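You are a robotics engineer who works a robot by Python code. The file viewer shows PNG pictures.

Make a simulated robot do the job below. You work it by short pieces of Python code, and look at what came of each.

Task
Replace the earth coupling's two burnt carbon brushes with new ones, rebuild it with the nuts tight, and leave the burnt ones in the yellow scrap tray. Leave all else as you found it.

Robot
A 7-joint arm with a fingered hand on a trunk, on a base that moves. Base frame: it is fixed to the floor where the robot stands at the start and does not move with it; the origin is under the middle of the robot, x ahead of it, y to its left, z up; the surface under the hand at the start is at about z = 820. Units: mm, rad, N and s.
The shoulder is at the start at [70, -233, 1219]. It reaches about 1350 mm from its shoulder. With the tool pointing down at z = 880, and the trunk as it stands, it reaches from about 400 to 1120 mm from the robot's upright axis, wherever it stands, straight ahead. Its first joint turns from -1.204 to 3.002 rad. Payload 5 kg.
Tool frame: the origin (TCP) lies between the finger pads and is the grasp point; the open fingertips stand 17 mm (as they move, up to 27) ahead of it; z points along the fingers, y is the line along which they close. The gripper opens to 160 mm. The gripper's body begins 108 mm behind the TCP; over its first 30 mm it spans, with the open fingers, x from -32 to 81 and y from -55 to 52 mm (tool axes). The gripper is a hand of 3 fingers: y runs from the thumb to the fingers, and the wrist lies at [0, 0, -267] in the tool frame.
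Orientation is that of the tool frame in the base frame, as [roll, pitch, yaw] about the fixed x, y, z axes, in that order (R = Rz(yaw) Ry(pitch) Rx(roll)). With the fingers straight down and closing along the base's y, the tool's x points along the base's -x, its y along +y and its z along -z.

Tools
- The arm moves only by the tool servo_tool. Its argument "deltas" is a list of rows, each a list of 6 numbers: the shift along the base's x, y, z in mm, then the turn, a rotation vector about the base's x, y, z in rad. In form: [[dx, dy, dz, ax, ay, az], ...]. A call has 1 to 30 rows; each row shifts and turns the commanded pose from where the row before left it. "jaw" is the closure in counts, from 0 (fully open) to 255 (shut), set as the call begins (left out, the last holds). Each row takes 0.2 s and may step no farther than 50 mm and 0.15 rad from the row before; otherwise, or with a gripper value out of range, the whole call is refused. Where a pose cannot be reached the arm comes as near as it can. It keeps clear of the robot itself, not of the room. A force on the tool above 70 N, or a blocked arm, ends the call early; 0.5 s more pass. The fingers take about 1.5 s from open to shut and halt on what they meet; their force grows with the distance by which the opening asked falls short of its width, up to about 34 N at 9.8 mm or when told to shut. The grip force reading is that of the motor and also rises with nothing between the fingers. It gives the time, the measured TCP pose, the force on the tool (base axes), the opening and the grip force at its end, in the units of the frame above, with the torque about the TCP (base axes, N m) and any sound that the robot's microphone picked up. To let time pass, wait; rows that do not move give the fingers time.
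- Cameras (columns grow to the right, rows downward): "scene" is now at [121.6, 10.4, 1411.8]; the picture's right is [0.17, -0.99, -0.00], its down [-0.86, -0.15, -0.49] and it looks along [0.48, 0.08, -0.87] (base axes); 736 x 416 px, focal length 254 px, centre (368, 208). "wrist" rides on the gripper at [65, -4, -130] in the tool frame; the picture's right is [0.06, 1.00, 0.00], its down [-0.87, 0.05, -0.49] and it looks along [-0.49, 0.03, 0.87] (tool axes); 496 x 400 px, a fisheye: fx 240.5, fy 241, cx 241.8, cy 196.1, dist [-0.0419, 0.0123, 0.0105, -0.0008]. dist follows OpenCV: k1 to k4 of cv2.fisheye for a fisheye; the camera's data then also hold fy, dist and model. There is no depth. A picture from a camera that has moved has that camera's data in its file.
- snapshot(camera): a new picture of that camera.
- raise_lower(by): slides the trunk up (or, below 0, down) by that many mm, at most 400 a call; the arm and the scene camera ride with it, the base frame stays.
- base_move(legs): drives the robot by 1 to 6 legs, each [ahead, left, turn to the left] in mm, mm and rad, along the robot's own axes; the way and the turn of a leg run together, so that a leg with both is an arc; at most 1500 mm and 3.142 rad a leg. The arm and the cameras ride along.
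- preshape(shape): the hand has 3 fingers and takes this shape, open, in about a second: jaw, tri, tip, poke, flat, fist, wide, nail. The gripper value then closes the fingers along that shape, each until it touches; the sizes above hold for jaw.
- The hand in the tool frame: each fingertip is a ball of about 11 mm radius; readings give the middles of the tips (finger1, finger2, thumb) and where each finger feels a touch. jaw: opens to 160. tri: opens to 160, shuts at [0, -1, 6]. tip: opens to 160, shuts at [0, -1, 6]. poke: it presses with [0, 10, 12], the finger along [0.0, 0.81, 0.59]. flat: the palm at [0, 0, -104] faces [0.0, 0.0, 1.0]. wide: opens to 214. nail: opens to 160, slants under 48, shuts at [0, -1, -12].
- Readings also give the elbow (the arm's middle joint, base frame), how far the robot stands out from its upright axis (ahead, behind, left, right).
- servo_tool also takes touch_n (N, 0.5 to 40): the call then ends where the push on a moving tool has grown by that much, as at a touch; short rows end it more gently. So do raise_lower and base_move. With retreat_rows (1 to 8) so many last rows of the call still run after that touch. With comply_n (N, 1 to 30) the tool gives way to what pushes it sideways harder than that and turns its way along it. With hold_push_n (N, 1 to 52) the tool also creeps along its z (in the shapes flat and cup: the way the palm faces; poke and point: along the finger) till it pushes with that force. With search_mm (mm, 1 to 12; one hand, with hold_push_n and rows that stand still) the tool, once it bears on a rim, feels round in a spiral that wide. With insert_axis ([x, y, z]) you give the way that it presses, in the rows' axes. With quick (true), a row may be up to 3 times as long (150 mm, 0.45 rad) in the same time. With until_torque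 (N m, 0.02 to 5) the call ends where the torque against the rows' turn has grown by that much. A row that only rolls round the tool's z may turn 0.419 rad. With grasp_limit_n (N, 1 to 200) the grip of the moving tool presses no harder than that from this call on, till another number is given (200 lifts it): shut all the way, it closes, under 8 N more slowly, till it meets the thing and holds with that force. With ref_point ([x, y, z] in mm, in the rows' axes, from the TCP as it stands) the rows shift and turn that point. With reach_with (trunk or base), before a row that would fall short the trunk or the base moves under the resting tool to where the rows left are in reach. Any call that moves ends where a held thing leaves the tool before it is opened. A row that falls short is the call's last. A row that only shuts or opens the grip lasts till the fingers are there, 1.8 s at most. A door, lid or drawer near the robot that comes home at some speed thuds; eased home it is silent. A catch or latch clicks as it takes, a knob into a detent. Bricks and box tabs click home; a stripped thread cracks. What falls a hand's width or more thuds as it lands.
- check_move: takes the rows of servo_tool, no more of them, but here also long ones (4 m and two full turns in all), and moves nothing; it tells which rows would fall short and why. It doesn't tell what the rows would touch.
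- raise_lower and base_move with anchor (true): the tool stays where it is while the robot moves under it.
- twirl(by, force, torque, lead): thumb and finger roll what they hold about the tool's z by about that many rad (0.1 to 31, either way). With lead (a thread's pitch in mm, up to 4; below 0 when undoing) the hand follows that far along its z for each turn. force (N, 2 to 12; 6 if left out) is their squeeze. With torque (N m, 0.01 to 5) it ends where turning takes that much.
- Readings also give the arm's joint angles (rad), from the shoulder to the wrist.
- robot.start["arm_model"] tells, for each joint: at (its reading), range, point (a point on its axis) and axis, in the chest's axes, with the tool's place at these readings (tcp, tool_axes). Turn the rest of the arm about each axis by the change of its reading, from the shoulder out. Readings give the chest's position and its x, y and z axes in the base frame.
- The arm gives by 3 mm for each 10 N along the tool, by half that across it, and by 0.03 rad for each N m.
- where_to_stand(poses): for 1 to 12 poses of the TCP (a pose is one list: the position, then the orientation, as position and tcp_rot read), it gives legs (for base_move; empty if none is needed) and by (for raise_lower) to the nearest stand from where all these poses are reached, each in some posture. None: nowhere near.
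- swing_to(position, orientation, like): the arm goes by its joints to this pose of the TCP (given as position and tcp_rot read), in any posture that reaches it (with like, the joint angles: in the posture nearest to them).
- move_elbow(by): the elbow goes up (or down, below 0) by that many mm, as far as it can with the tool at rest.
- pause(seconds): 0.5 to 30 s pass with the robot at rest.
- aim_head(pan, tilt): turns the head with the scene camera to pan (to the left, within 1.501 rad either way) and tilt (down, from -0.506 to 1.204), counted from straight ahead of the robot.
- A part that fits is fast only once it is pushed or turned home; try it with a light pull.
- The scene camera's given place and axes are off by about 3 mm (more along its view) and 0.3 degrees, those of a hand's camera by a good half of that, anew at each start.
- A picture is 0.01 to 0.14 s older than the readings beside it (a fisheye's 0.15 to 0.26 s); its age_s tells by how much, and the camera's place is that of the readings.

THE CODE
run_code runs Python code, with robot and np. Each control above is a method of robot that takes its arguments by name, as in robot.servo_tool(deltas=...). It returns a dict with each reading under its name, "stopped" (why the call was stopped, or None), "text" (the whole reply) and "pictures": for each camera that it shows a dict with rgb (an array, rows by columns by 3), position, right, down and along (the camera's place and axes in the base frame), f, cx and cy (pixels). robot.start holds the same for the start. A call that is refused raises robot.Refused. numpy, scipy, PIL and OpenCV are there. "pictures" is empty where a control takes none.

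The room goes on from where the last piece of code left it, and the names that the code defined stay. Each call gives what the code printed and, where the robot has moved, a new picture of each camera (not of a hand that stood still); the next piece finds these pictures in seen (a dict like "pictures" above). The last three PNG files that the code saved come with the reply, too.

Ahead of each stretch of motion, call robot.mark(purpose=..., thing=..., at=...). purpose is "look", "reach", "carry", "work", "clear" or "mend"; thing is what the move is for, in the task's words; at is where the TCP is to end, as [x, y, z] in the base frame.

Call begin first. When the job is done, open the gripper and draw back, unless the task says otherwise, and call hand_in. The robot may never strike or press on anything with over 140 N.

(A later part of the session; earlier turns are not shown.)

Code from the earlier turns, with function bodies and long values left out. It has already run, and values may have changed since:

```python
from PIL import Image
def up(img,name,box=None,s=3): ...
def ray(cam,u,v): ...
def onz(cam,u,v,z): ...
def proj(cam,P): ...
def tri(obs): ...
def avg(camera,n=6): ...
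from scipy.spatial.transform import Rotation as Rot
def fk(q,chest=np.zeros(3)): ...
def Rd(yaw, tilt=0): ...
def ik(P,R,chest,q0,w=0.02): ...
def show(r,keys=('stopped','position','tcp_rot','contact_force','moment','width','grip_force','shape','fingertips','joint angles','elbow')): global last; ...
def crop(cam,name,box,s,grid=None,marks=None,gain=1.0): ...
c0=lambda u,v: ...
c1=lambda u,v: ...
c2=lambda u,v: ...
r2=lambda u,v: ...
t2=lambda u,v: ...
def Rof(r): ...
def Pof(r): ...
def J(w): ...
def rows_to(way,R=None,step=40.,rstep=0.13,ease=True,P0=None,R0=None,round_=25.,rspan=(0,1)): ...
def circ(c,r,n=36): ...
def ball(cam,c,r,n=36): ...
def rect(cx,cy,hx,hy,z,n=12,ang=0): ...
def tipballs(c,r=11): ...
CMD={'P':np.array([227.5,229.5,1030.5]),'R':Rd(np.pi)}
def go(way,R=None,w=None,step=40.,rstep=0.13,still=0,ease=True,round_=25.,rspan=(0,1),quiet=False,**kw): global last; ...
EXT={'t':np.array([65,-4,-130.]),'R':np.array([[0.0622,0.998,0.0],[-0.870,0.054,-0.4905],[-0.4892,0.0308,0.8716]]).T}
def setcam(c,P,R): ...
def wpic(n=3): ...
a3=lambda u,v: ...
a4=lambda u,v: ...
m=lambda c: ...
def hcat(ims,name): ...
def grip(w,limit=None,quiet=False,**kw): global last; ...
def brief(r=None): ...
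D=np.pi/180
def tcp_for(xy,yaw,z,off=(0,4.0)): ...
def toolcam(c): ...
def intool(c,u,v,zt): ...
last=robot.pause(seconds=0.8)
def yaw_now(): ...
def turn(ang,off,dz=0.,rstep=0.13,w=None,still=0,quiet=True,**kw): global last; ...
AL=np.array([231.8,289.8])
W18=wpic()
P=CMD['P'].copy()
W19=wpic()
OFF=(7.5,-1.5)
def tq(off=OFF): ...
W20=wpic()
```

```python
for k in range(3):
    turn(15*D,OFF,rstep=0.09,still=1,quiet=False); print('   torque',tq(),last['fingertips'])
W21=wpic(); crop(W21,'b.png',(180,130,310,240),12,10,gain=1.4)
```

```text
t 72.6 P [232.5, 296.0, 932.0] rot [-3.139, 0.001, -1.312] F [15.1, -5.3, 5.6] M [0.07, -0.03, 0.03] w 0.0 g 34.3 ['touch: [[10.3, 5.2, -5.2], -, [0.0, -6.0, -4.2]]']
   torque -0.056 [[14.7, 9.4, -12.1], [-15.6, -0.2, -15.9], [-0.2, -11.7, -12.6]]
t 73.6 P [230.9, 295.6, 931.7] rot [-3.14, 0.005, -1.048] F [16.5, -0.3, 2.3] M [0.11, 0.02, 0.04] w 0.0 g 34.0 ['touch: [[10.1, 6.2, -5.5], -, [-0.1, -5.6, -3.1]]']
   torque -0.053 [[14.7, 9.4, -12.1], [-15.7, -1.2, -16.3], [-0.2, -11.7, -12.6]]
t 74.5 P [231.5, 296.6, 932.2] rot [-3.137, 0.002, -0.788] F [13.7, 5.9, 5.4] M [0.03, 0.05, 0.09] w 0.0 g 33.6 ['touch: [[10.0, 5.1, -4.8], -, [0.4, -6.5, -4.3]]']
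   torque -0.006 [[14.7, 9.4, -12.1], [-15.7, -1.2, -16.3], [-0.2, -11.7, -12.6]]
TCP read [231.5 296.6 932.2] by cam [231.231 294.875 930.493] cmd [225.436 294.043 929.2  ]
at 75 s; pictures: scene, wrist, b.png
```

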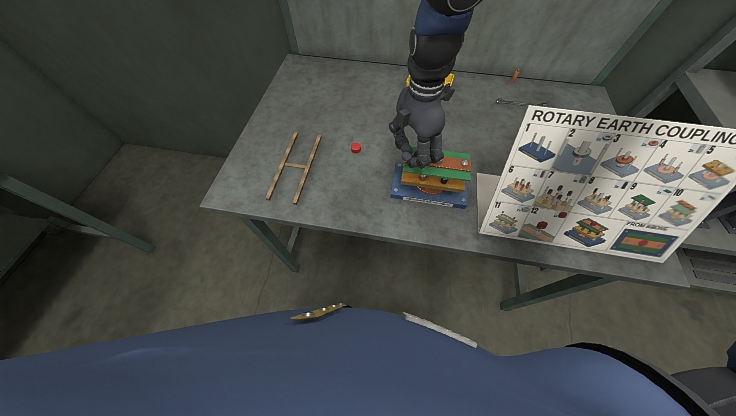

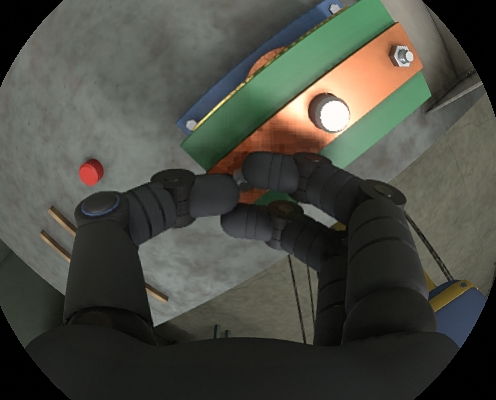

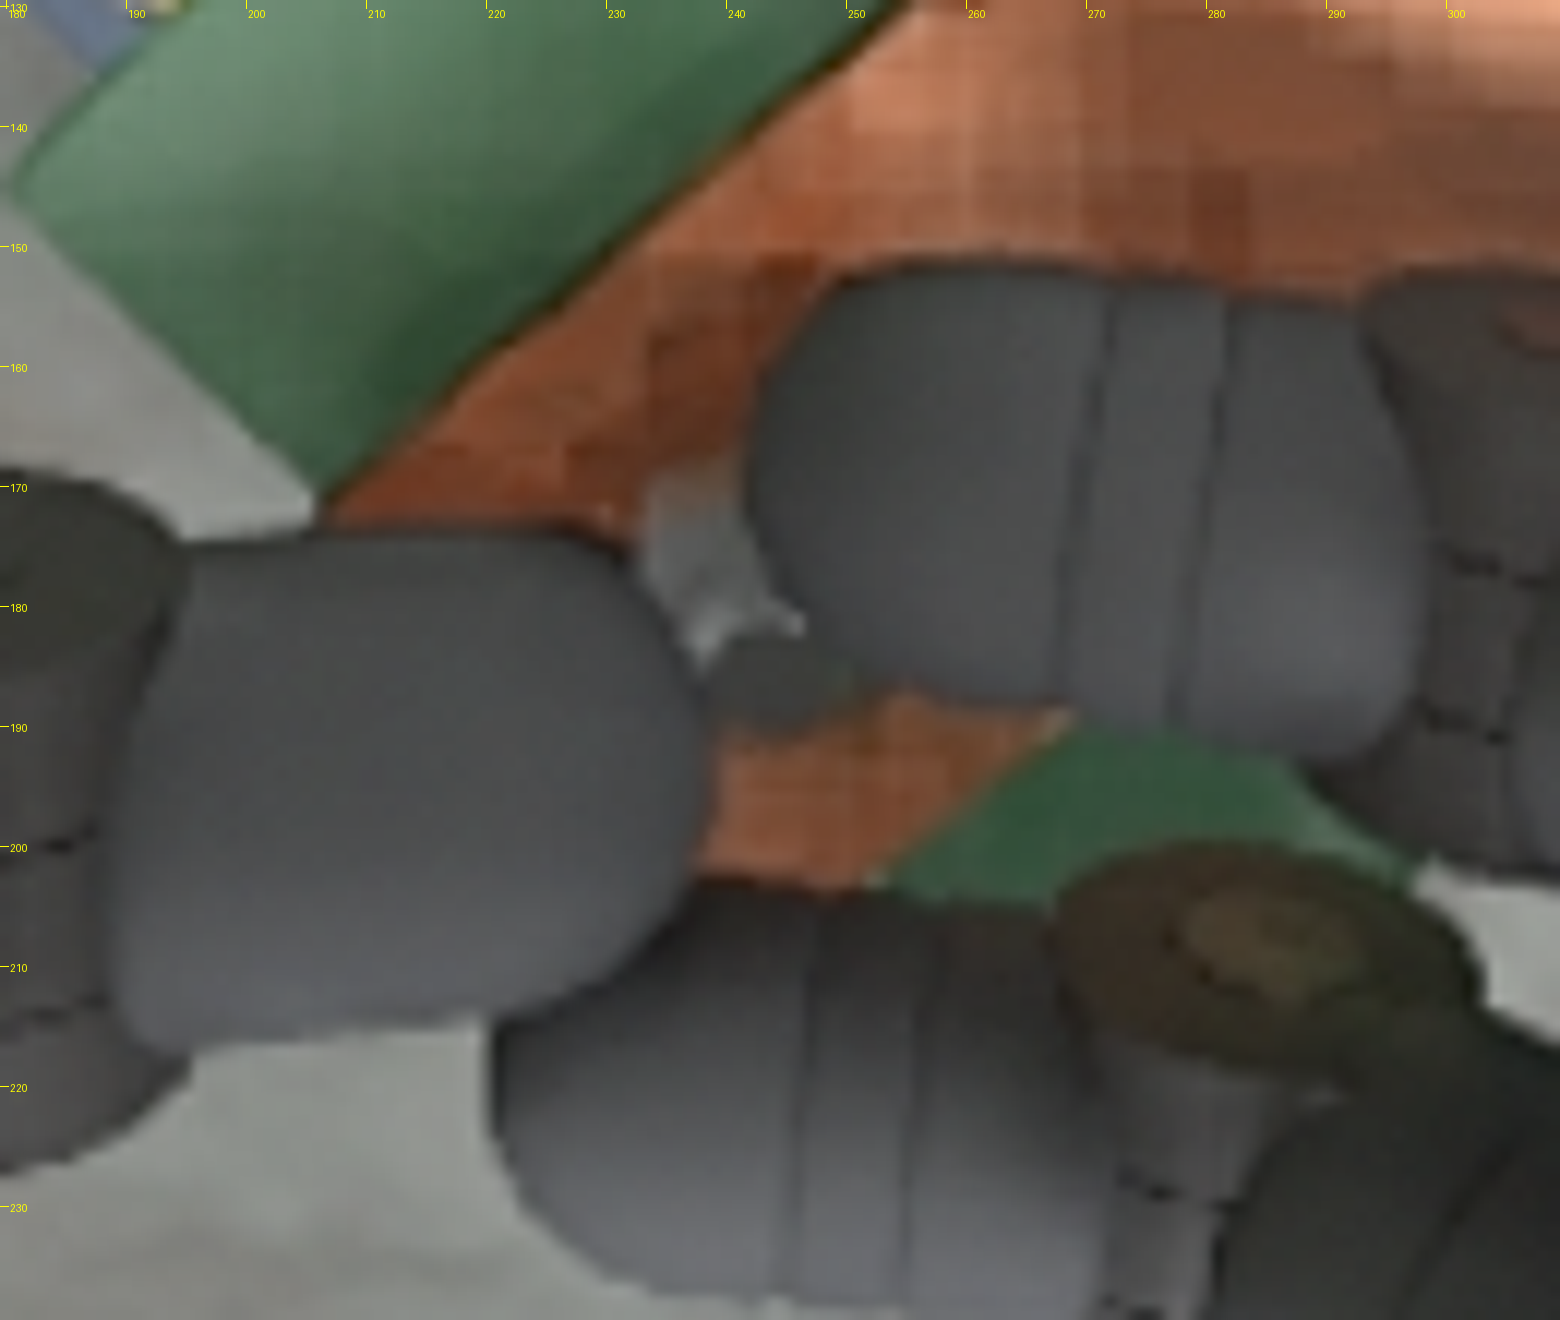

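```python
AL=np.array([230.8,290.1])
def rel(A,off,yaw,z): return tcp_for(A,yaw,z,off)
robot.mark(purpose="work",thing="left nut (spin it up with the thumb)",at=list(rel(AL,(19.5,-24),270*D,929)))
grip(24,200,quiet=True); brief()
go([rel(AL,(10,-3),295*D,929.2),rel(AL,(19,-10),280*D,929.2),rel(AL,(19.5,-24),270*D,928.8)],Rd(270*D),rstep=0.14,step=12,round_=5,quiet=True); brief(); print(last['fingertips'])
W22=wpic(); crop(W22,'b.png',(130,120,280,240),11,10,tipballs(W22)+[W22['P']+W22['R']@[19.5,-24,-7]],gain=1.3)
```

```text
t 77.4 P [232.1, 296.7, 933.1] rot [3.141, 0.002, -0.788] F [-0.6, 0.1, 0.2] M [-0.02, -0.01, 0.02] w 23.6 g 0.0 ['mean force: [0.29, 0.31, 0.76]']
t 79.4 P [207.2, 308.9, 929.0] rot [-3.139, 0.002, -1.574] F [2.0, 0.6, 4.2] M [-0.02, -0.08, -0.01] w 24.3 g 0.0 []
[[14.7, 22.1, -11.2], [-14.7, 21.9, -12.1], [-0.3, -24.0, -13.7]]
TCP read [207.2 308.9 929. ] by cam [208.522 308.771 929.121] cmd [206.8 309.6 928.8]
at 79 s; pictures: scene, wrist, b.png
```

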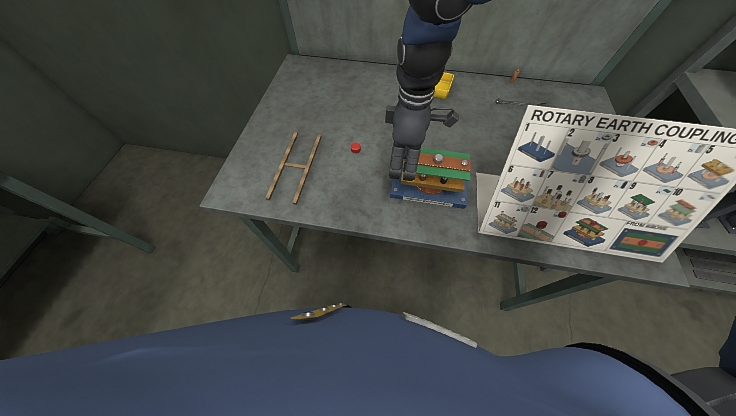

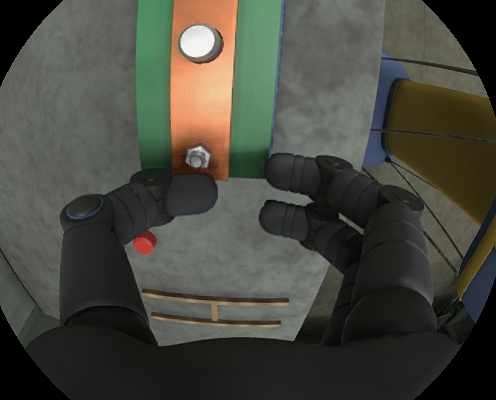

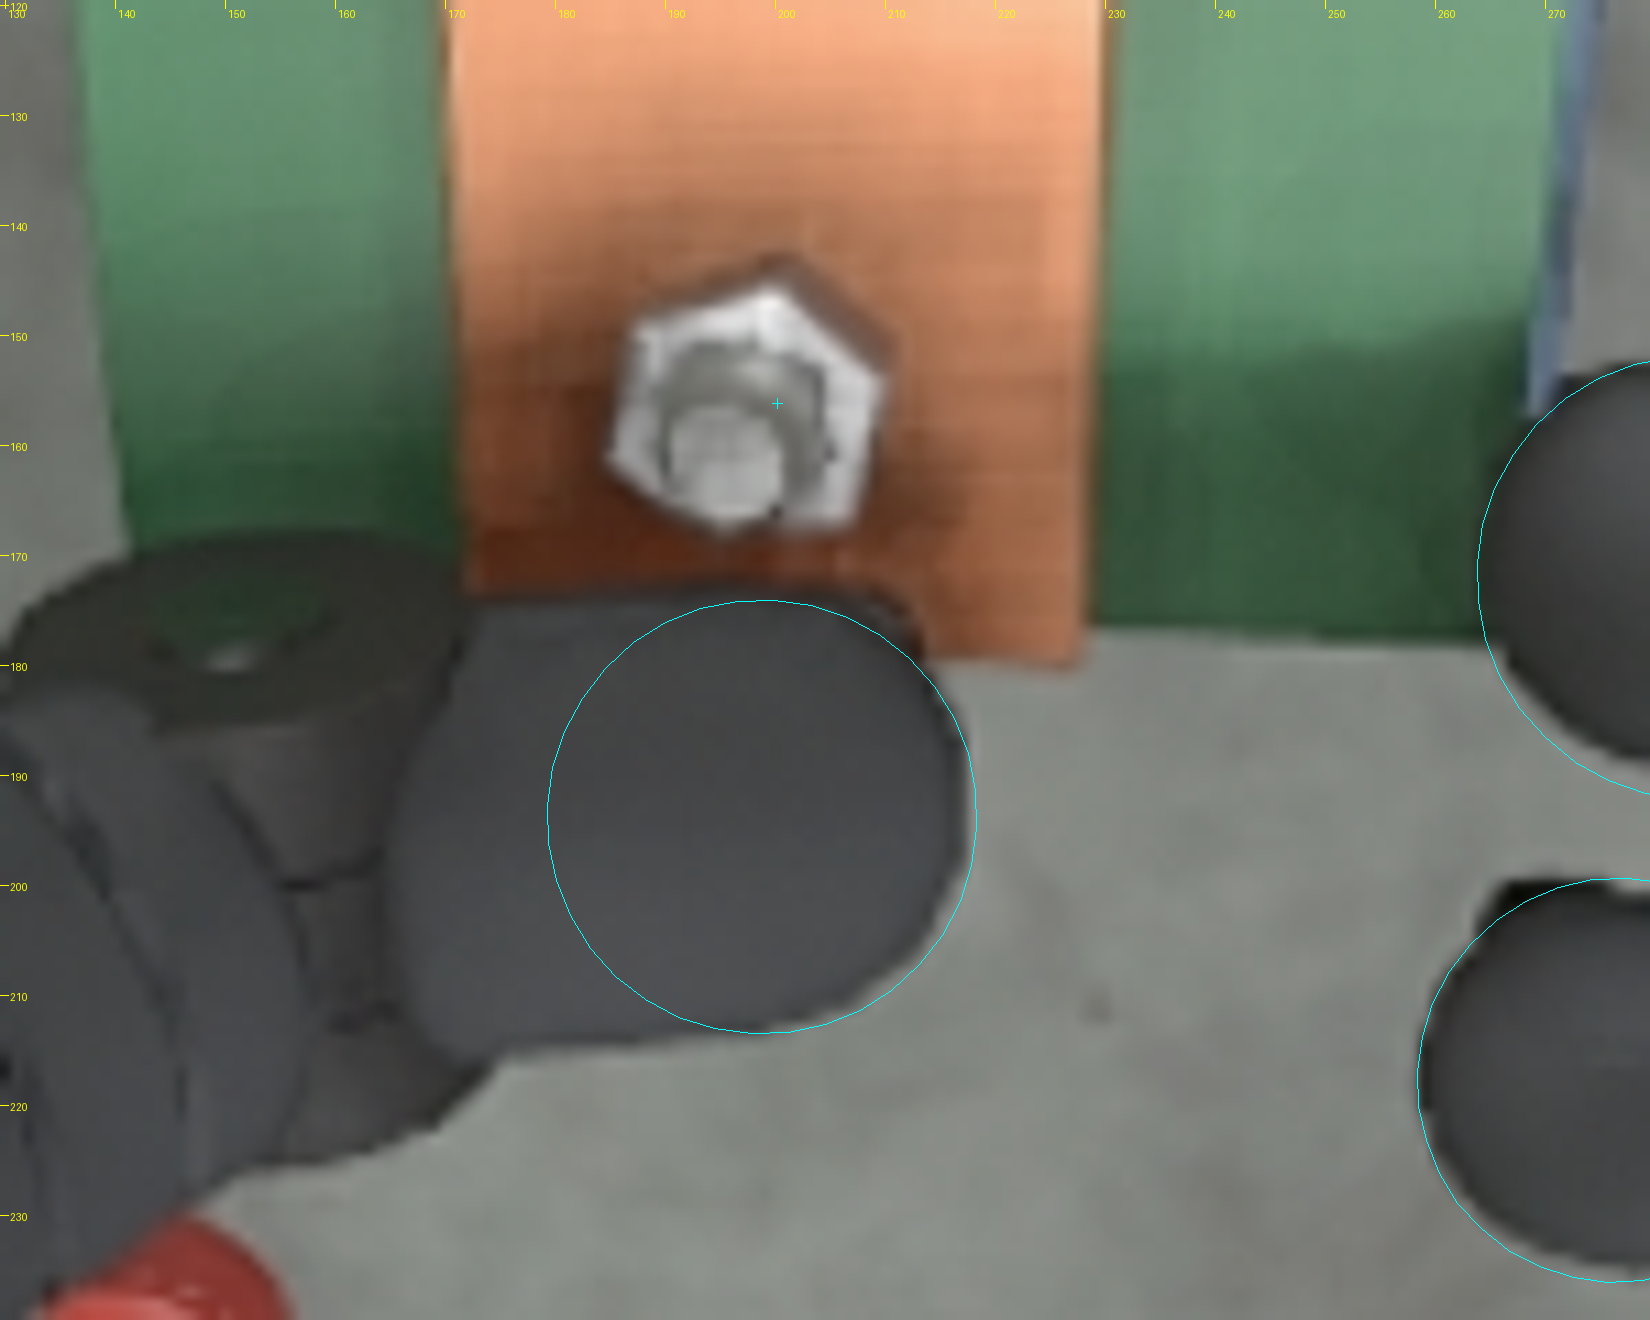

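```python
print(intool(W22,197,157.5,-8.2))
Y=270*D
go([rel(AL,(18,-21),Y,930.3)],quiet=True); brief()
go([rel(AL,(15.2,-21),Y,930.3)],still=2,quiet=True); brief()
ims=[]
c=wpic(2); ims.append(crop(c,None,(165,135,225,195),8,10,gain=1.4))
for yy in (-24.5,-28,-31.5):
    go([rel(AL,(15.2,yy),Y,930.3)],still=2,quiet=True); brief()
    c=wpic(2); ims.append(crop(c,None,(165,135,225,195),8,10,gain=1.4))
hcat(ims,'a.png')
```

```text
[ 19.116 -25.554  -8.2  ]
t 80.1 P [211.3, 309.3, 930.2] rot [-3.141, 0.0, -1.568] F [0.8, 1.2, 1.2] M [0.0, -0.03, 0.01] w 24.1 g 0.0 []
t 80.8 P [210.3, 307.6, 930.1] rot [3.141, 0.002, -1.566] F [1.2, 8.5, 2.3] M [0.5, -0.11, 0.31] w 24.1 g 0.0 ['mean force: [0.35, 4.89, 1.27]']
TCP read [210.3 307.6 930.1] by cam [210.076 306.518 931.117] cmd [209.8 305.3 930.3]
t 81.5 P [206.5, 307.6, 931.3] rot [-3.141, 0.002, -1.566] F [0.6, 3.5, 3.0] M [-0.06, -0.06, 0.12] w 24.3 g 0.0 ['mean force: [0.41, 3.41, 2.41]', 'touch: [-, -, [8.0, -25.8, -6.7]]']
TCP read [206.5 307.6 931.3] by cam [206.726 304.228 930.12 ] cmd [206.3 305.3 930.3]
t 82.3 P [203.9, 305.5, 931.8] rot [-3.141, 0.002, -1.568] F [-0.6, 1.0, 3.0] M [-0.06, -0.08, 0.07] w 23.8 g 0.0 ['mean force: [-0.23, 2.08, 2.04]', 'touch: [-, -, [7.1, -31.4, -7.2]]']
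TCP read [203.9 305.5 931.8] by cam [203.418 304.41  931.608] cmd [202.8 305.3 930.3]
t 83.0 P [199.5, 305.9, 930.7] rot [-3.141, 0.004, -1.568] F [-0.9, 2.6, 2.2] M [-0.03, -0.1, 0.09] w 23.5 g 0.1 ['mean force: [0.3, 2.48, 2.95]', 'touch: [-, -, [7.6, -32.5, -7.5]]']
TCP read [199.5 305.9 930.7] by cam [200.219 304.899 930.303] cmd [199.3 305.3 930.3]
at 83 s; pictures: scene, wrist, a.png
```

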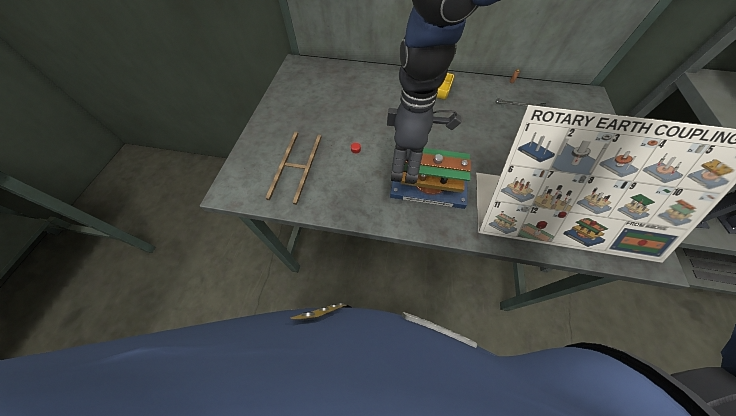

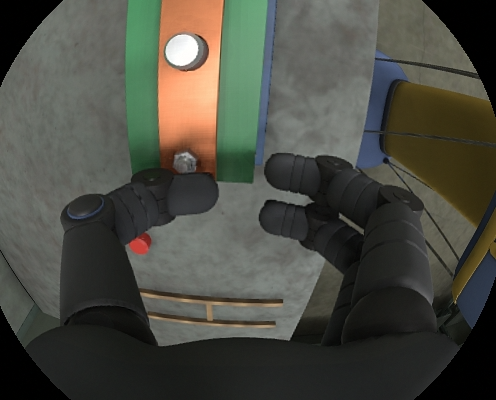

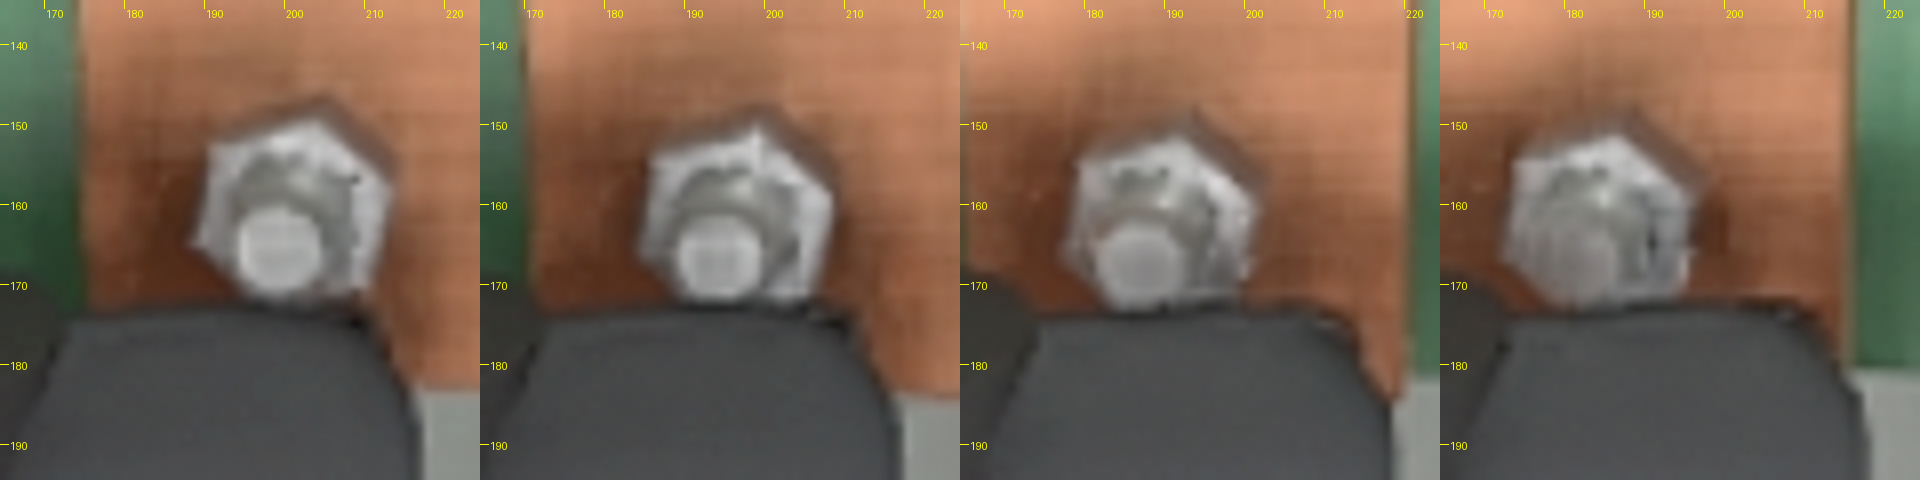

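```python
ims=[]
for yy in (-31.5,-35,-38.5):
    go([rel(AL,(12.8,yy),Y,929.6)],still=0 if yy!=-31.5 else 2,quiet=True); brief()
    c=wpic(2); ims.append(crop(c,None,(150,135,215,195),9,10,gain=1.4))
hcat(ims,'a.png')
```

```text
t 83.7 P [200.9, 305.3, 932.6] rot [-3.139, 0.004, -1.562] F [-1.0, 8.2, 3.8] M [-0.14, -0.13, 0.19] w 23.5 g 0.1 ['mean force: [-0.92, 7.24, 3.53]', 'touch: [-, -, [10.2, -31.3, -11.2]]']
TCP read [200.9 305.3 932.6] by cam [200.14  304.631 931.225] cmd [199.3 302.9 929.6]
t 84.2 P [197.8, 303.9, 932.2] rot [-3.134, 0.003, -1.562] F [1.3, 6.8, 5.6] M [-0.13, -0.2, 0.22] w 24.1 g 0.0 ['touch: [-, -, [9.6, -35.5, -11.1]]']
TCP read [197.8 303.9 932.2] by cam [197.755 302.816 932.349] cmd [195.8 302.9 929.6]
t 84.9 P [193.6, 305.4, 930.7] rot [-3.134, 0.003, -1.561] F [0.9, 5.9, 5.1] M [-0.12, -0.21, 0.26] w 24.1 g 0.1 ['touch: [-, -, [9.9, -38.7, -11.0]]']
TCP read [193.6 305.4 930.7] by cam [193.449 304.04  931.858] cmd [192.3 302.9 929.6]
at 85 s; pictures: scene, wrist, a.png
```

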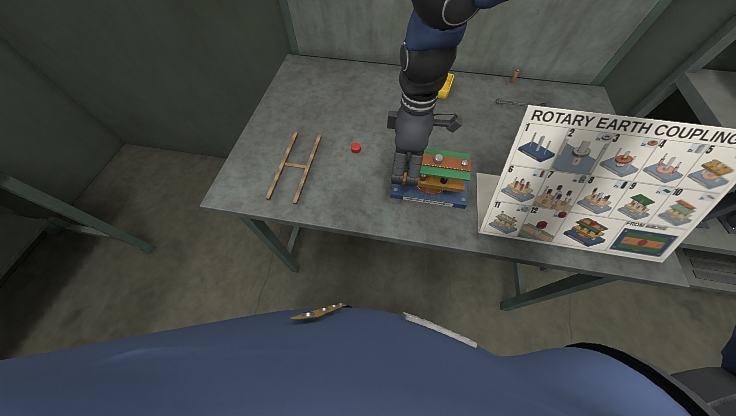

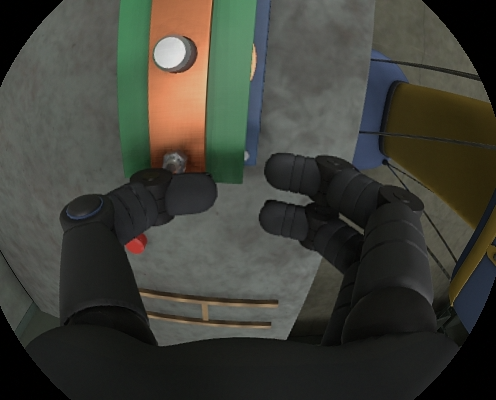

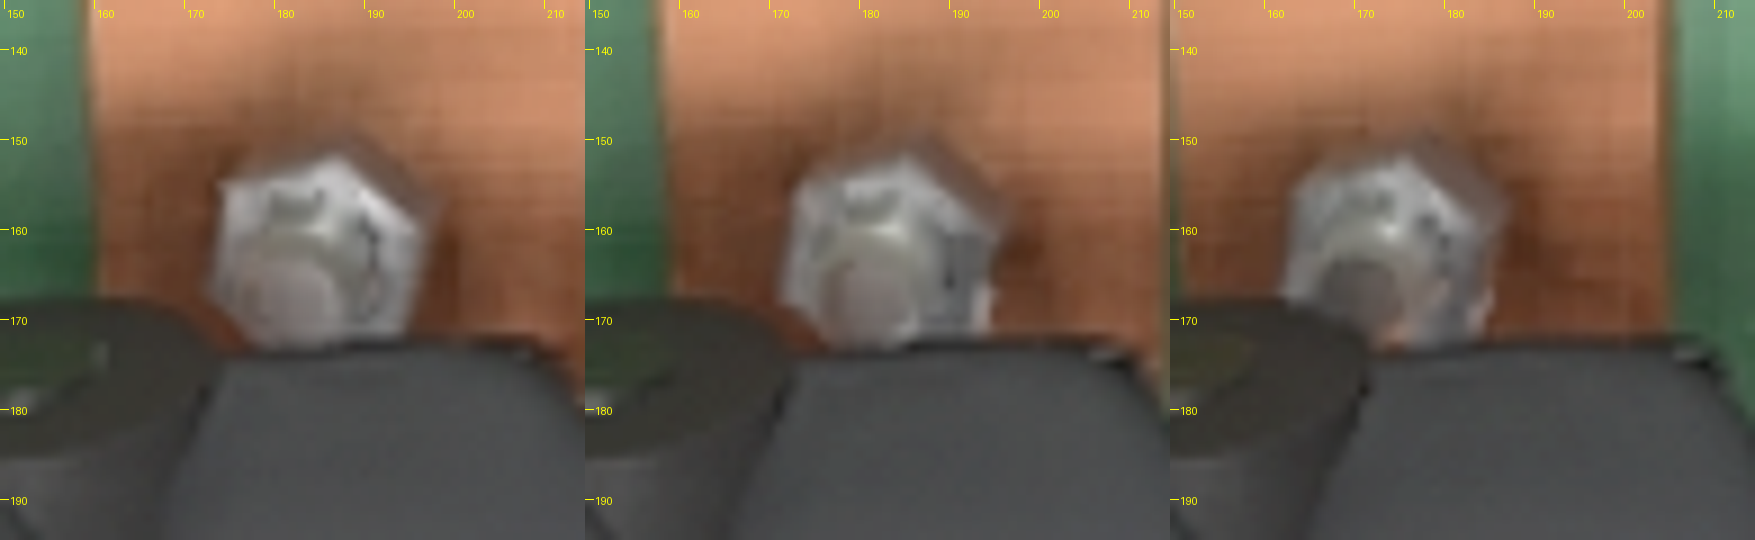

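```python
AL=np.array([230.6,290.1]); OFF=(7.5,0.0)
def roll(ang,off,dz=0.,pre=0,post=0,jaw=None,rstep=0.36,**kw):
    global last
    n=int(np.ceil(abs(ang)/rstep-1e-9)); o=CMD['R']@np.array([off[0],off[1],0.])
    rows=[[0.]*6]*pre+[[0,0,0,0,0,ang/n]]*n+[[0.]*6]*post
    if dz: rows=rows+[[0,0,dz,0,0,0]]
    if jaw is not None: kw['jaw']=jaw
    r=robot.servo_tool(deltas=rows,ref_point=[float(x) for x in o],**kw); last=r
    A=CMD['P']+o; a=ang
    if r['stopped']:
        y=np.arctan2(Rof(r)[1,0],Rof(r)[0,0]); a=(y-yaw_now()-ang/2+np.pi)%(2*np.pi)-np.pi+ang/2; dz=0
    Rz=Rot.from_rotvec([0,0,a]).as_matrix(); CMD['R']=Rz@CMD['R']; CMD['P']=A-Rz@o+[0,0,dz]
    return r
robot.mark(purpose="work",thing="left nut (undo by wrist strokes)",at=list(rel(AL,OFF,202*D,930.3)))
go([rel(AL,(19.5,-36),Y,930.6),rel(AL,(19.5,-14),Y,930.6),rel(AL,(11,-3),Y,930.6),rel(AL,OFF,Y,930.3)],step=12,round_=5,quiet=True); brief()
try:
    roll(-68*D,OFF,jaw=J(18)); brief()
except robot.Refused as e: print('refused',e)
print(CMD['P'],yaw_now()/D,last['fingertips'])
W23=wpic(); crop(W23,'b.png',(130,110,330,240),8,10,tipballs(W23)+[W23['P']+W23['R']@[7.5,0,-7]],gain=1.3)
```

```text
t 86.5 P [230.7, 298.5, 932.4] rot [3.139, 0.002, -1.569] F [0.0, 0.4, 0.2] M [0.02, -0.01, -0.04] w 23.6 g 0.0 []
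refused row 1 steps farther than a row can; nothing moved
[230.6 297.6 930.3] -90.00000000000001 [[14.7, 22.1, -11.2], [-14.7, 21.9, -12.1], [-0.8, -22.5, -13.6]]
TCP read [230.7 298.5 932.4] by cam [229.673 297.028 930.126] cmd [230.6 297.6 930.3]
at 87 s; pictures: scene, wrist, b.png
```

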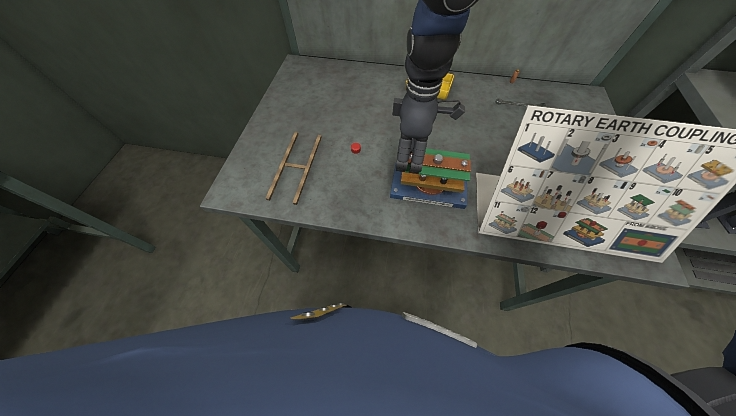

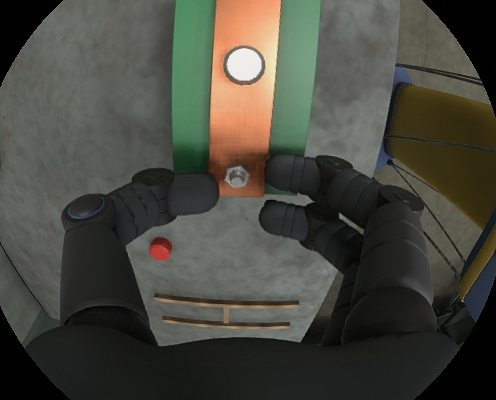

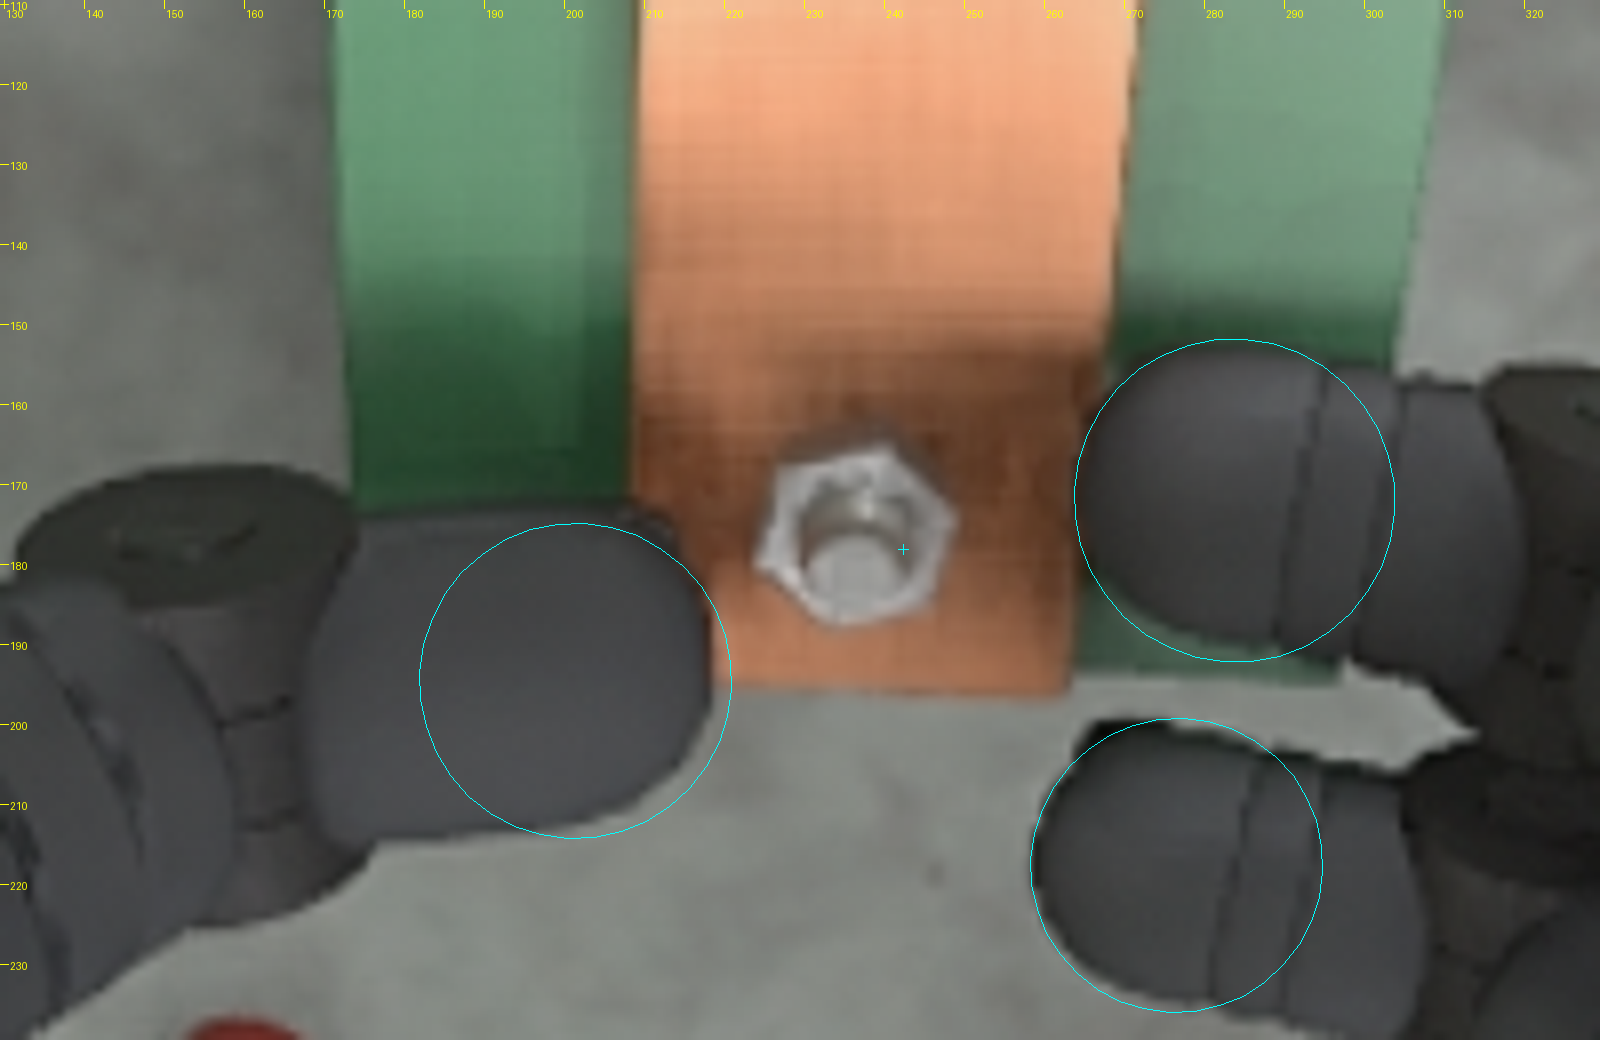

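```python
E=np.array([1.3,-1.2,0.])
def tcp_for(xy,yaw,z,off=(0,0)):
    o=Rd(yaw)@(np.array([off[0],off[1],0])-E); return np.array([xy[0]-o[0],xy[1]-o[1],z])
def wpic(n=3,verbose=True):
    c=avg('wrist',n); c['raw']={k:c[k] for k in('position','right','down','along')}; c['tips']=last.get('fingertips'); c['read']=(Pof(last),Rof(last)); c['cmd']=(CMD['P'].copy(),CMD['R'].copy())
    Rc=np.array([c['right'],c['down'],c['along']]).T; U_,_,V_=np.linalg.svd(Rc@EXT['R'].T+Rof(last)); R=U_@V_
    P2=np.array(c['position'])-R@np.array([65,-4.5,-130.5]); Pm=(P2+Pof(last))/2; c['Pm']=Pm
    if verbose: print('TCP meas',Pm.round(1),'cmd',CMD['P'].round(1))
    return setcam(c,Pm-R@E,R)
def arc(A,off,y0,y1,z0,z1,rstep=0.3):
    n=max(1,int(np.ceil(abs(y1-y0)/rstep-1e-9))); P=CMD['P'].copy(); rows=[]
    for i in range(1,n+1):
        Pi=tcp_for(A,y0+(y1-y0)*i/n,z0+(z1-z0)*i/n,off); rows.append([float(x) for x in np.r_[Pi-P,0,0,(y1-y0)/n]]); P=Pi
    return rows,P
def stroke(A,off,y0,y1,z1,jaw=None,pre=0,post=0,rstep=0.3,**kw):
    global last
    rows,P=arc(A,off,y0,y1,CMD['P'][2],z1,rstep)
    if jaw is not None: kw['jaw']=int(jaw)
    if rstep>0.15: kw['quick']=True
    r=robot.servo_tool(deltas=[[0.]*6]*pre+rows+[[0.]*6]*post,**kw); last=r
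    if r['stopped']:
        y=np.arctan2(Rof(r)[1,0],Rof(r)[0,0]); y=(y-(y0+y1)/2+np.pi)%(2*np.pi)-np.pi+(y0+y1)/2
        f=np.clip((y-y0)/(y1-y0),0,1); CMD['P']=tcp_for(A,y,CMD['P'][2]+(z1-CMD['P'][2])*f,off); CMD['R']=Rd(y); return y
    CMD['P']=P; CMD['R']=Rd(y1); return y1
AL=np.array([232.0,291.0]); OFF=(7.5,0.0)
stroke(AL,OFF,270*D,202*D,930.3,jaw=J(18)); brief()
W24=wpic(); i1=crop(W24,None,(190,135,290,225),9,10,[W24['P']+W24['R']@[7.5,0,-7]],gain=1.3)
stroke(AL,OFF,202*D,322*D,930.3,jaw=253,pre=4); brief(); print(tq(),last['fingertips'])
W25=wpic(); i2=crop(W25,None,(190,135,290,225),9,10,[W25['P']+W25['R']@[7.5,0,-7]],gain=1.6)
hcat([i1,i2],'a.png')
```

```text
t 88.3 P [238.5, 292.5, 931.0] rot [3.139, -0.001, -2.755] F [0.4, 0.5, -1.0] M [0.01, -0.02, 0.01] w 18.3 g 0.0 []
TCP meas [237.7 292.2 930.4] cmd [238.2 292.2 930.3]
t 91.6 P [230.1, 296.1, 932.8] rot [-3.136, 0.002, -0.663] F [8.1, 1.3, 4.8] M [-0.04, 0.0, 0.04] w 0.0 g 23.9 ['touch: [[8.8, 6.5, -0.9], -, [1.1, -5.3, -2.8]]']
0.003 [[14.8, 13.4, -11.6], [-14.9, 0.6, -15.6], [0.8, -12.1, -12.8]]
TCP meas [231.1 295.2 932.2] cmd [227.9 295.8 930.3]
at 92 s; pictures: scene, wrist, a.png
```

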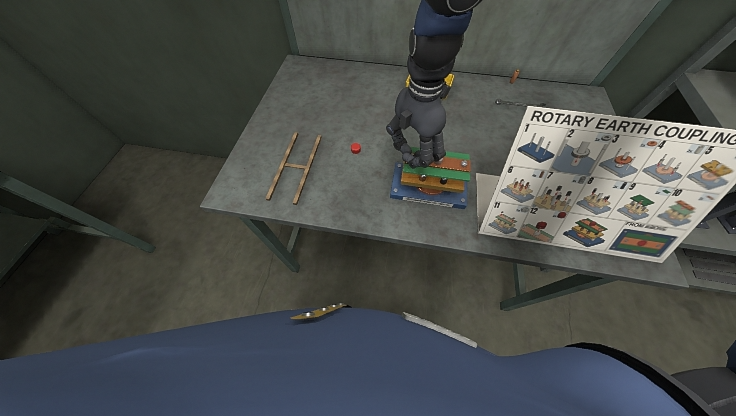

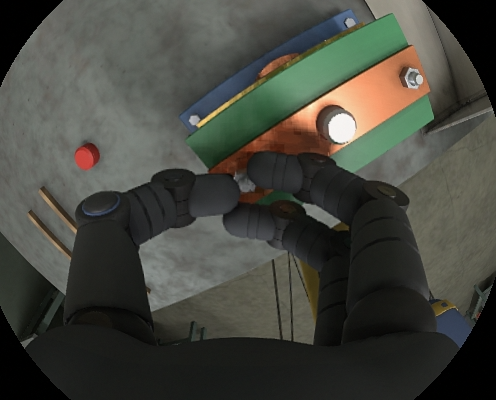

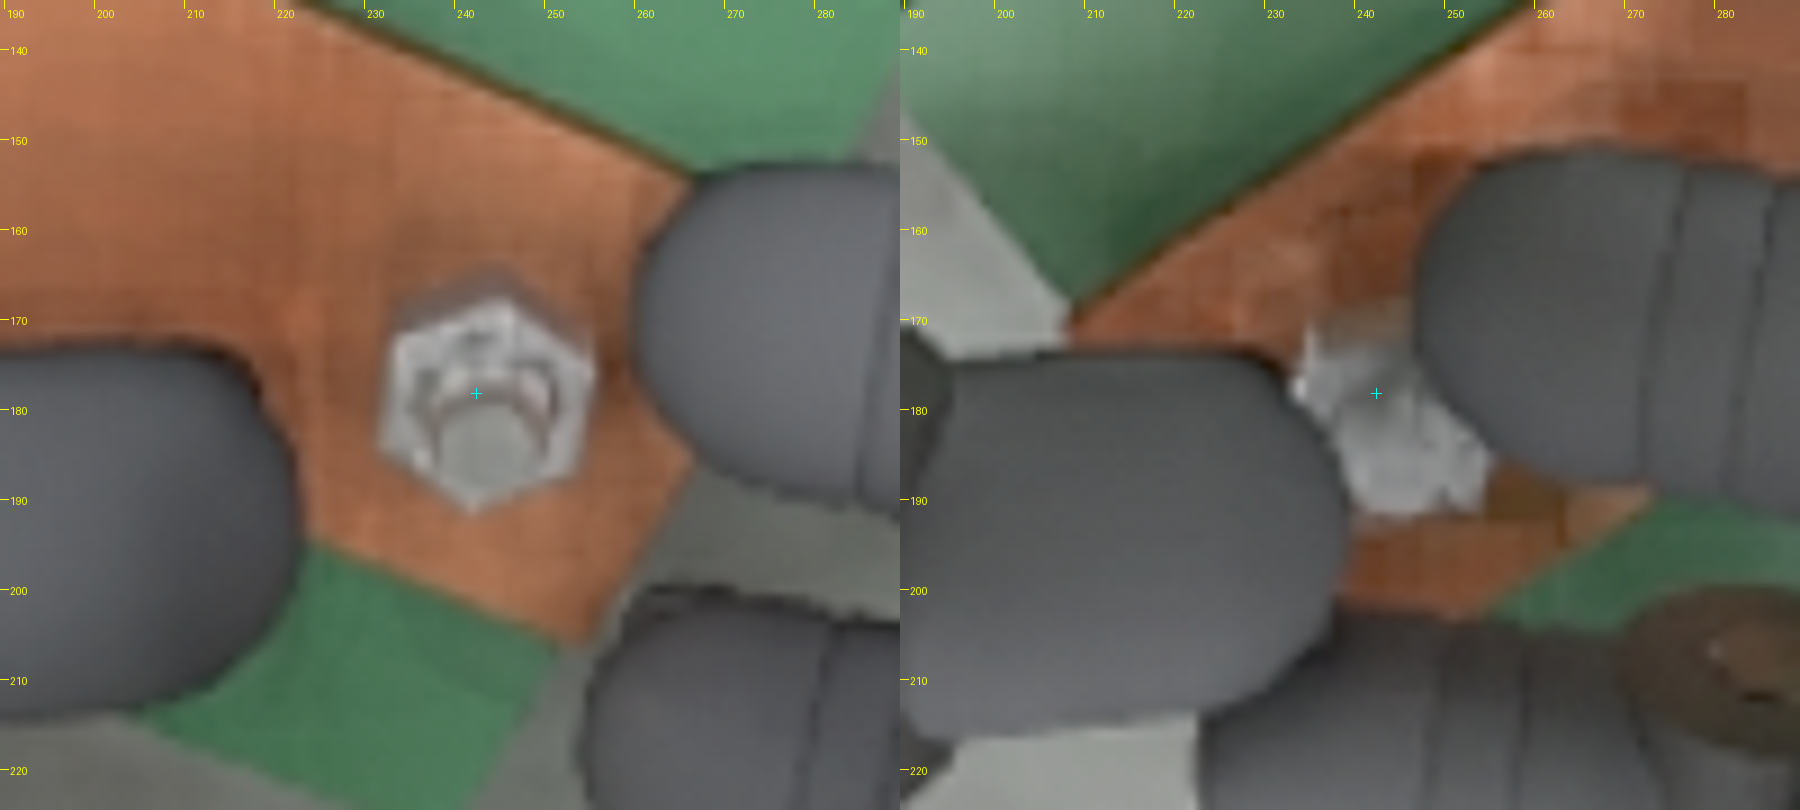

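```python
ims=[crop(W18,None,(220,155,270,205),9,10,gain=1.3)]
for k in range(3):
    stroke(AL,OFF,322*D,202*D,930.3,jaw=J(18),pre=3); brief()
    c=wpic(2,False); ims.append(crop(c,None,(220,155,270,205),9,10,gain=1.3))
    if k<2 or True:
        stroke(AL,OFF,202*D,322*D,930.3,jaw=251,pre=4); brief(); print(tq(),last['fingertips'])
hcat(ims,'a.png')
```

```text
t 96.0 P [237.4, 291.8, 932.3] rot [3.138, -0.001, -2.759] F [0.9, 0.2, 1.0] M [0.02, 0.02, 0.01] w 19.0 g 0.1 []
t 99.5 P [229.5, 296.9, 933.0] rot [-3.137, 0.001, -0.663] F [2.9, 2.9, 5.8] M [-0.1, 0.03, 0.02] w 0.1 g 34.0 ['touch: [[9.8, 9.4, -1.2], -, [3.2, -4.3, -3.7]]']
-0.01 [[16.1, 16.0, -10.4], [-14.5, 0.0, -16.1], [-0.2, -11.4, -13.4]]
t 103.5 P [237.6, 291.9, 931.3] rot [3.139, 0.0, -2.759] F [0.0, -0.9, 0.6] M [0.01, 0.0, 0.03] w 18.5 g 0.0 []
t 106.8 P [229.4, 296.2, 930.3] rot [-3.138, -0.001, -0.664] F [8.0, 1.8, 2.2] M [0.06, 0.03, 0.08] w 0.0 g 18.2 ['touch: [[10.0, 5.5, -7.0], -, [3.9, -4.1, -3.2]]']
0.04 [[15.0, 10.3, -11.8], [-15.0, 3.2, -15.2], [-0.2, -12.1, -14.4]]
t 110.7 P [238.4, 291.8, 930.2] rot [3.138, 0.0, -2.758] F [-0.3, 0.5, 1.5] M [-0.03, 0.01, 0.04] w 17.9 g 0.0 ['touch: [[15.7, 19.9, -1.5], [-8.7, 13.1, -1.6], [0.0, -21.4, -2.4]]']
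t 113.4 P [233.4, 296.6, 933.0] rot [-3.139, 0.002, -0.659] F [14.9, 6.5, 1.7] M [-0.06, 0.07, 0.06] w 0.0 g 33.7 ['touch: [[9.3, 7.6, -2.0], -, [2.0, -3.5, -5.0]]']
-0.035 [[15.4, 14.5, -10.8], [-14.5, 2.8, -18.2], [0.1, -9.6, -14.0]]
at 113 s; pictures: scene, wrist, a.png
```

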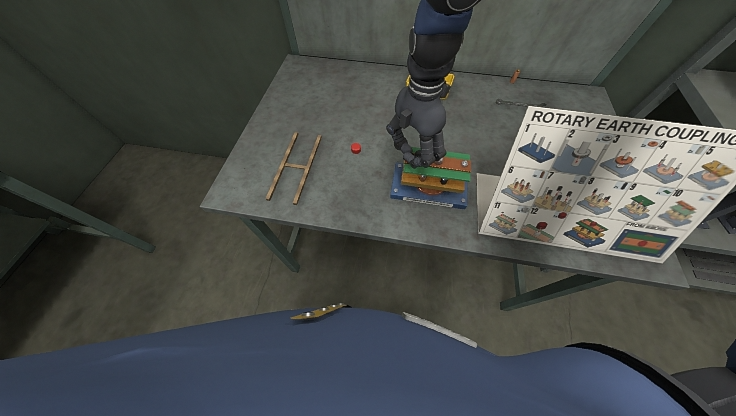

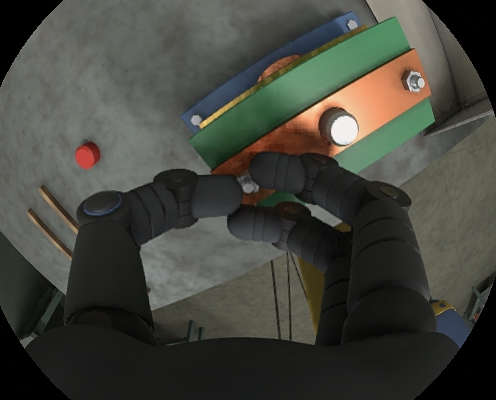

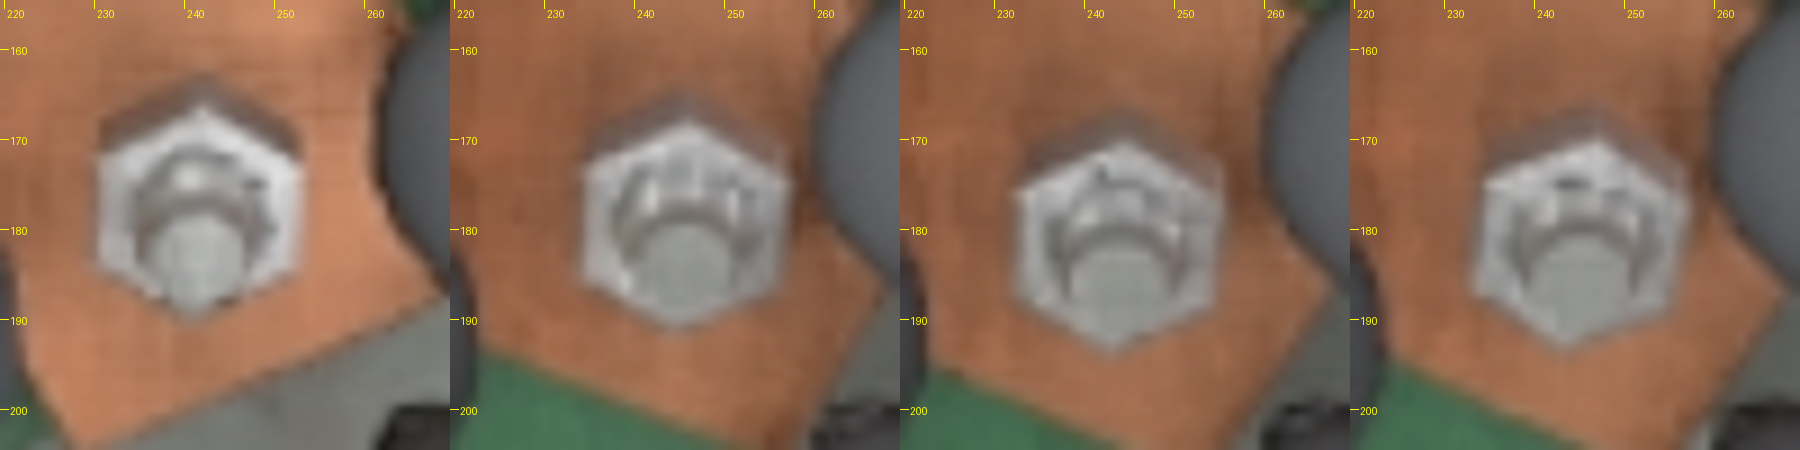

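```python
zL=930.3; nL=4; ims=[]
def vcat(ims,name):
    o=Image.new('RGB',(max(i.width for i in ims),sum(i.height for i in ims)));y=0
    for i in ims: o.paste(i,(0,y));y+=i.height
    o.save(name)
def sheet(ims,name,per=4):
    w=max(i.width for i in ims);h=max(i.height for i in ims);n=len(ims)
    o=Image.new('RGB',(w*min(per,n),h*(-(-n//per))))
    for k,i in enumerate(ims): o.paste(i,(w*(k%per),h*(k//per)))
    o.save(name)
AL=np.array([231.8,291.0]); OFF=(7.5,0.0)
for k in range(8):
    stroke(AL,OFF,322*D,202*D,zL+0.3,jaw=J(18),pre=3); a=last['stopped']; f0=last['contact_force']
    c=wpic(1,False); ims.append(crop(c,None,(220,155,270,205),9,10,gain=1.3))
    zL+=0.42
    stroke(AL,OFF,202*D,322*D,zL,jaw=255,pre=5,grasp_limit_n=16); nL+=1
    print(nL,f0,a,end=' | '); brief()
    if last['stopped']: break
sheet(ims,'a.png')
```

```text
5 [-0.3, 0.4, 3.6] None | t 120.0 P [230.3, 296.6, 932.4] rot [-3.141, -0.001, -0.66] F [8.7, 1.3, -0.1] M [0.04, 0.06, -0.01] w 2.3 g 15.9 ['touch: [[10.3, 5.7, -6.7], -, [2.8, -4.8, -5.6]]']
6 [0.0, 0.2, 2.0] None | t 126.9 P [229.6, 295.5, 932.1] rot [-3.142, 0.004, -0.655] F [3.0, 4.1, 3.1] M [-0.01, -0.01, 0.0] w 0.5 g 5.0 ['touch: [[10.1, 5.2, -5.9], -, [2.9, -6.2, -8.0]]']
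7 [-0.1, -0.8, 0.0] None | t 133.9 P [230.0, 296.3, 932.4] rot [3.14, 0.003, -0.652] F [5.2, -1.1, 3.2] M [-0.03, 0.08, 0.0] w 0.7 g 4.8 ['touch: [[9.6, 6.7, -8.8], -, [3.4, -4.4, -6.8]]']
8 [0.3, 0.3, -1.4] None | t 141.1 P [228.5, 296.5, 931.2] rot [3.139, 0.003, -0.654] F [1.7, 3.3, 3.1] M [-0.07, 0.02, 0.01] w 0.2 g 16.2 ['touch: [[10.9, 6.7, -9.2], -, [3.4, -3.7, -8.5]]']
9 [-0.9, -0.6, 1.3] None | t 148.2 P [229.4, 294.7, 932.7] rot [3.136, 0.001, -0.658] F [1.2, 3.8, 4.3] M [-0.04, -0.01, -0.01] w 6.1 g 5.3 ['touch: [[8.7, 6.2, -8.6], -, [1.5, -4.8, -9.9]]']
10 [0.5, 0.4, 0.7] None | t 155.8 P [227.8, 297.2, 932.5] rot [-3.141, 0.002, -0.656] F [0.8, 7.0, 4.1] M [-0.03, 0.03, 0.0] w 0.0 g 6.7 ['touch: [[12.3, 6.7, -9.0], -, [2.6, -3.5, -8.7]]']
11 [0.1, 0.5, -0.2] None | t 163.2 P [230.7, 295.2, 933.0] rot [-3.137, 0.003, -0.658] F [4.6, 0.2, 2.9] M [0.03, -0.03, 0.01] w 0.0 g 16.0 ['touch: [[9.9, 5.4, -11.3], -, [3.4, -4.6, -7.7]]']
12 [0.4, 1.2, 0.7] None | t 170.4 P [232.7, 294.7, 933.1] rot [3.141, 0.006, -0.657] F [11.3, 0.5, 3.4] M [-0.02, 0.11, 0.03] w 0.0 g 5.0 ['touch: [[9.2, 3.4, -8.5], -, [1.1, -2.5, -9.5]]']
at 170 s; pictures: scene, wrist, a.png
```

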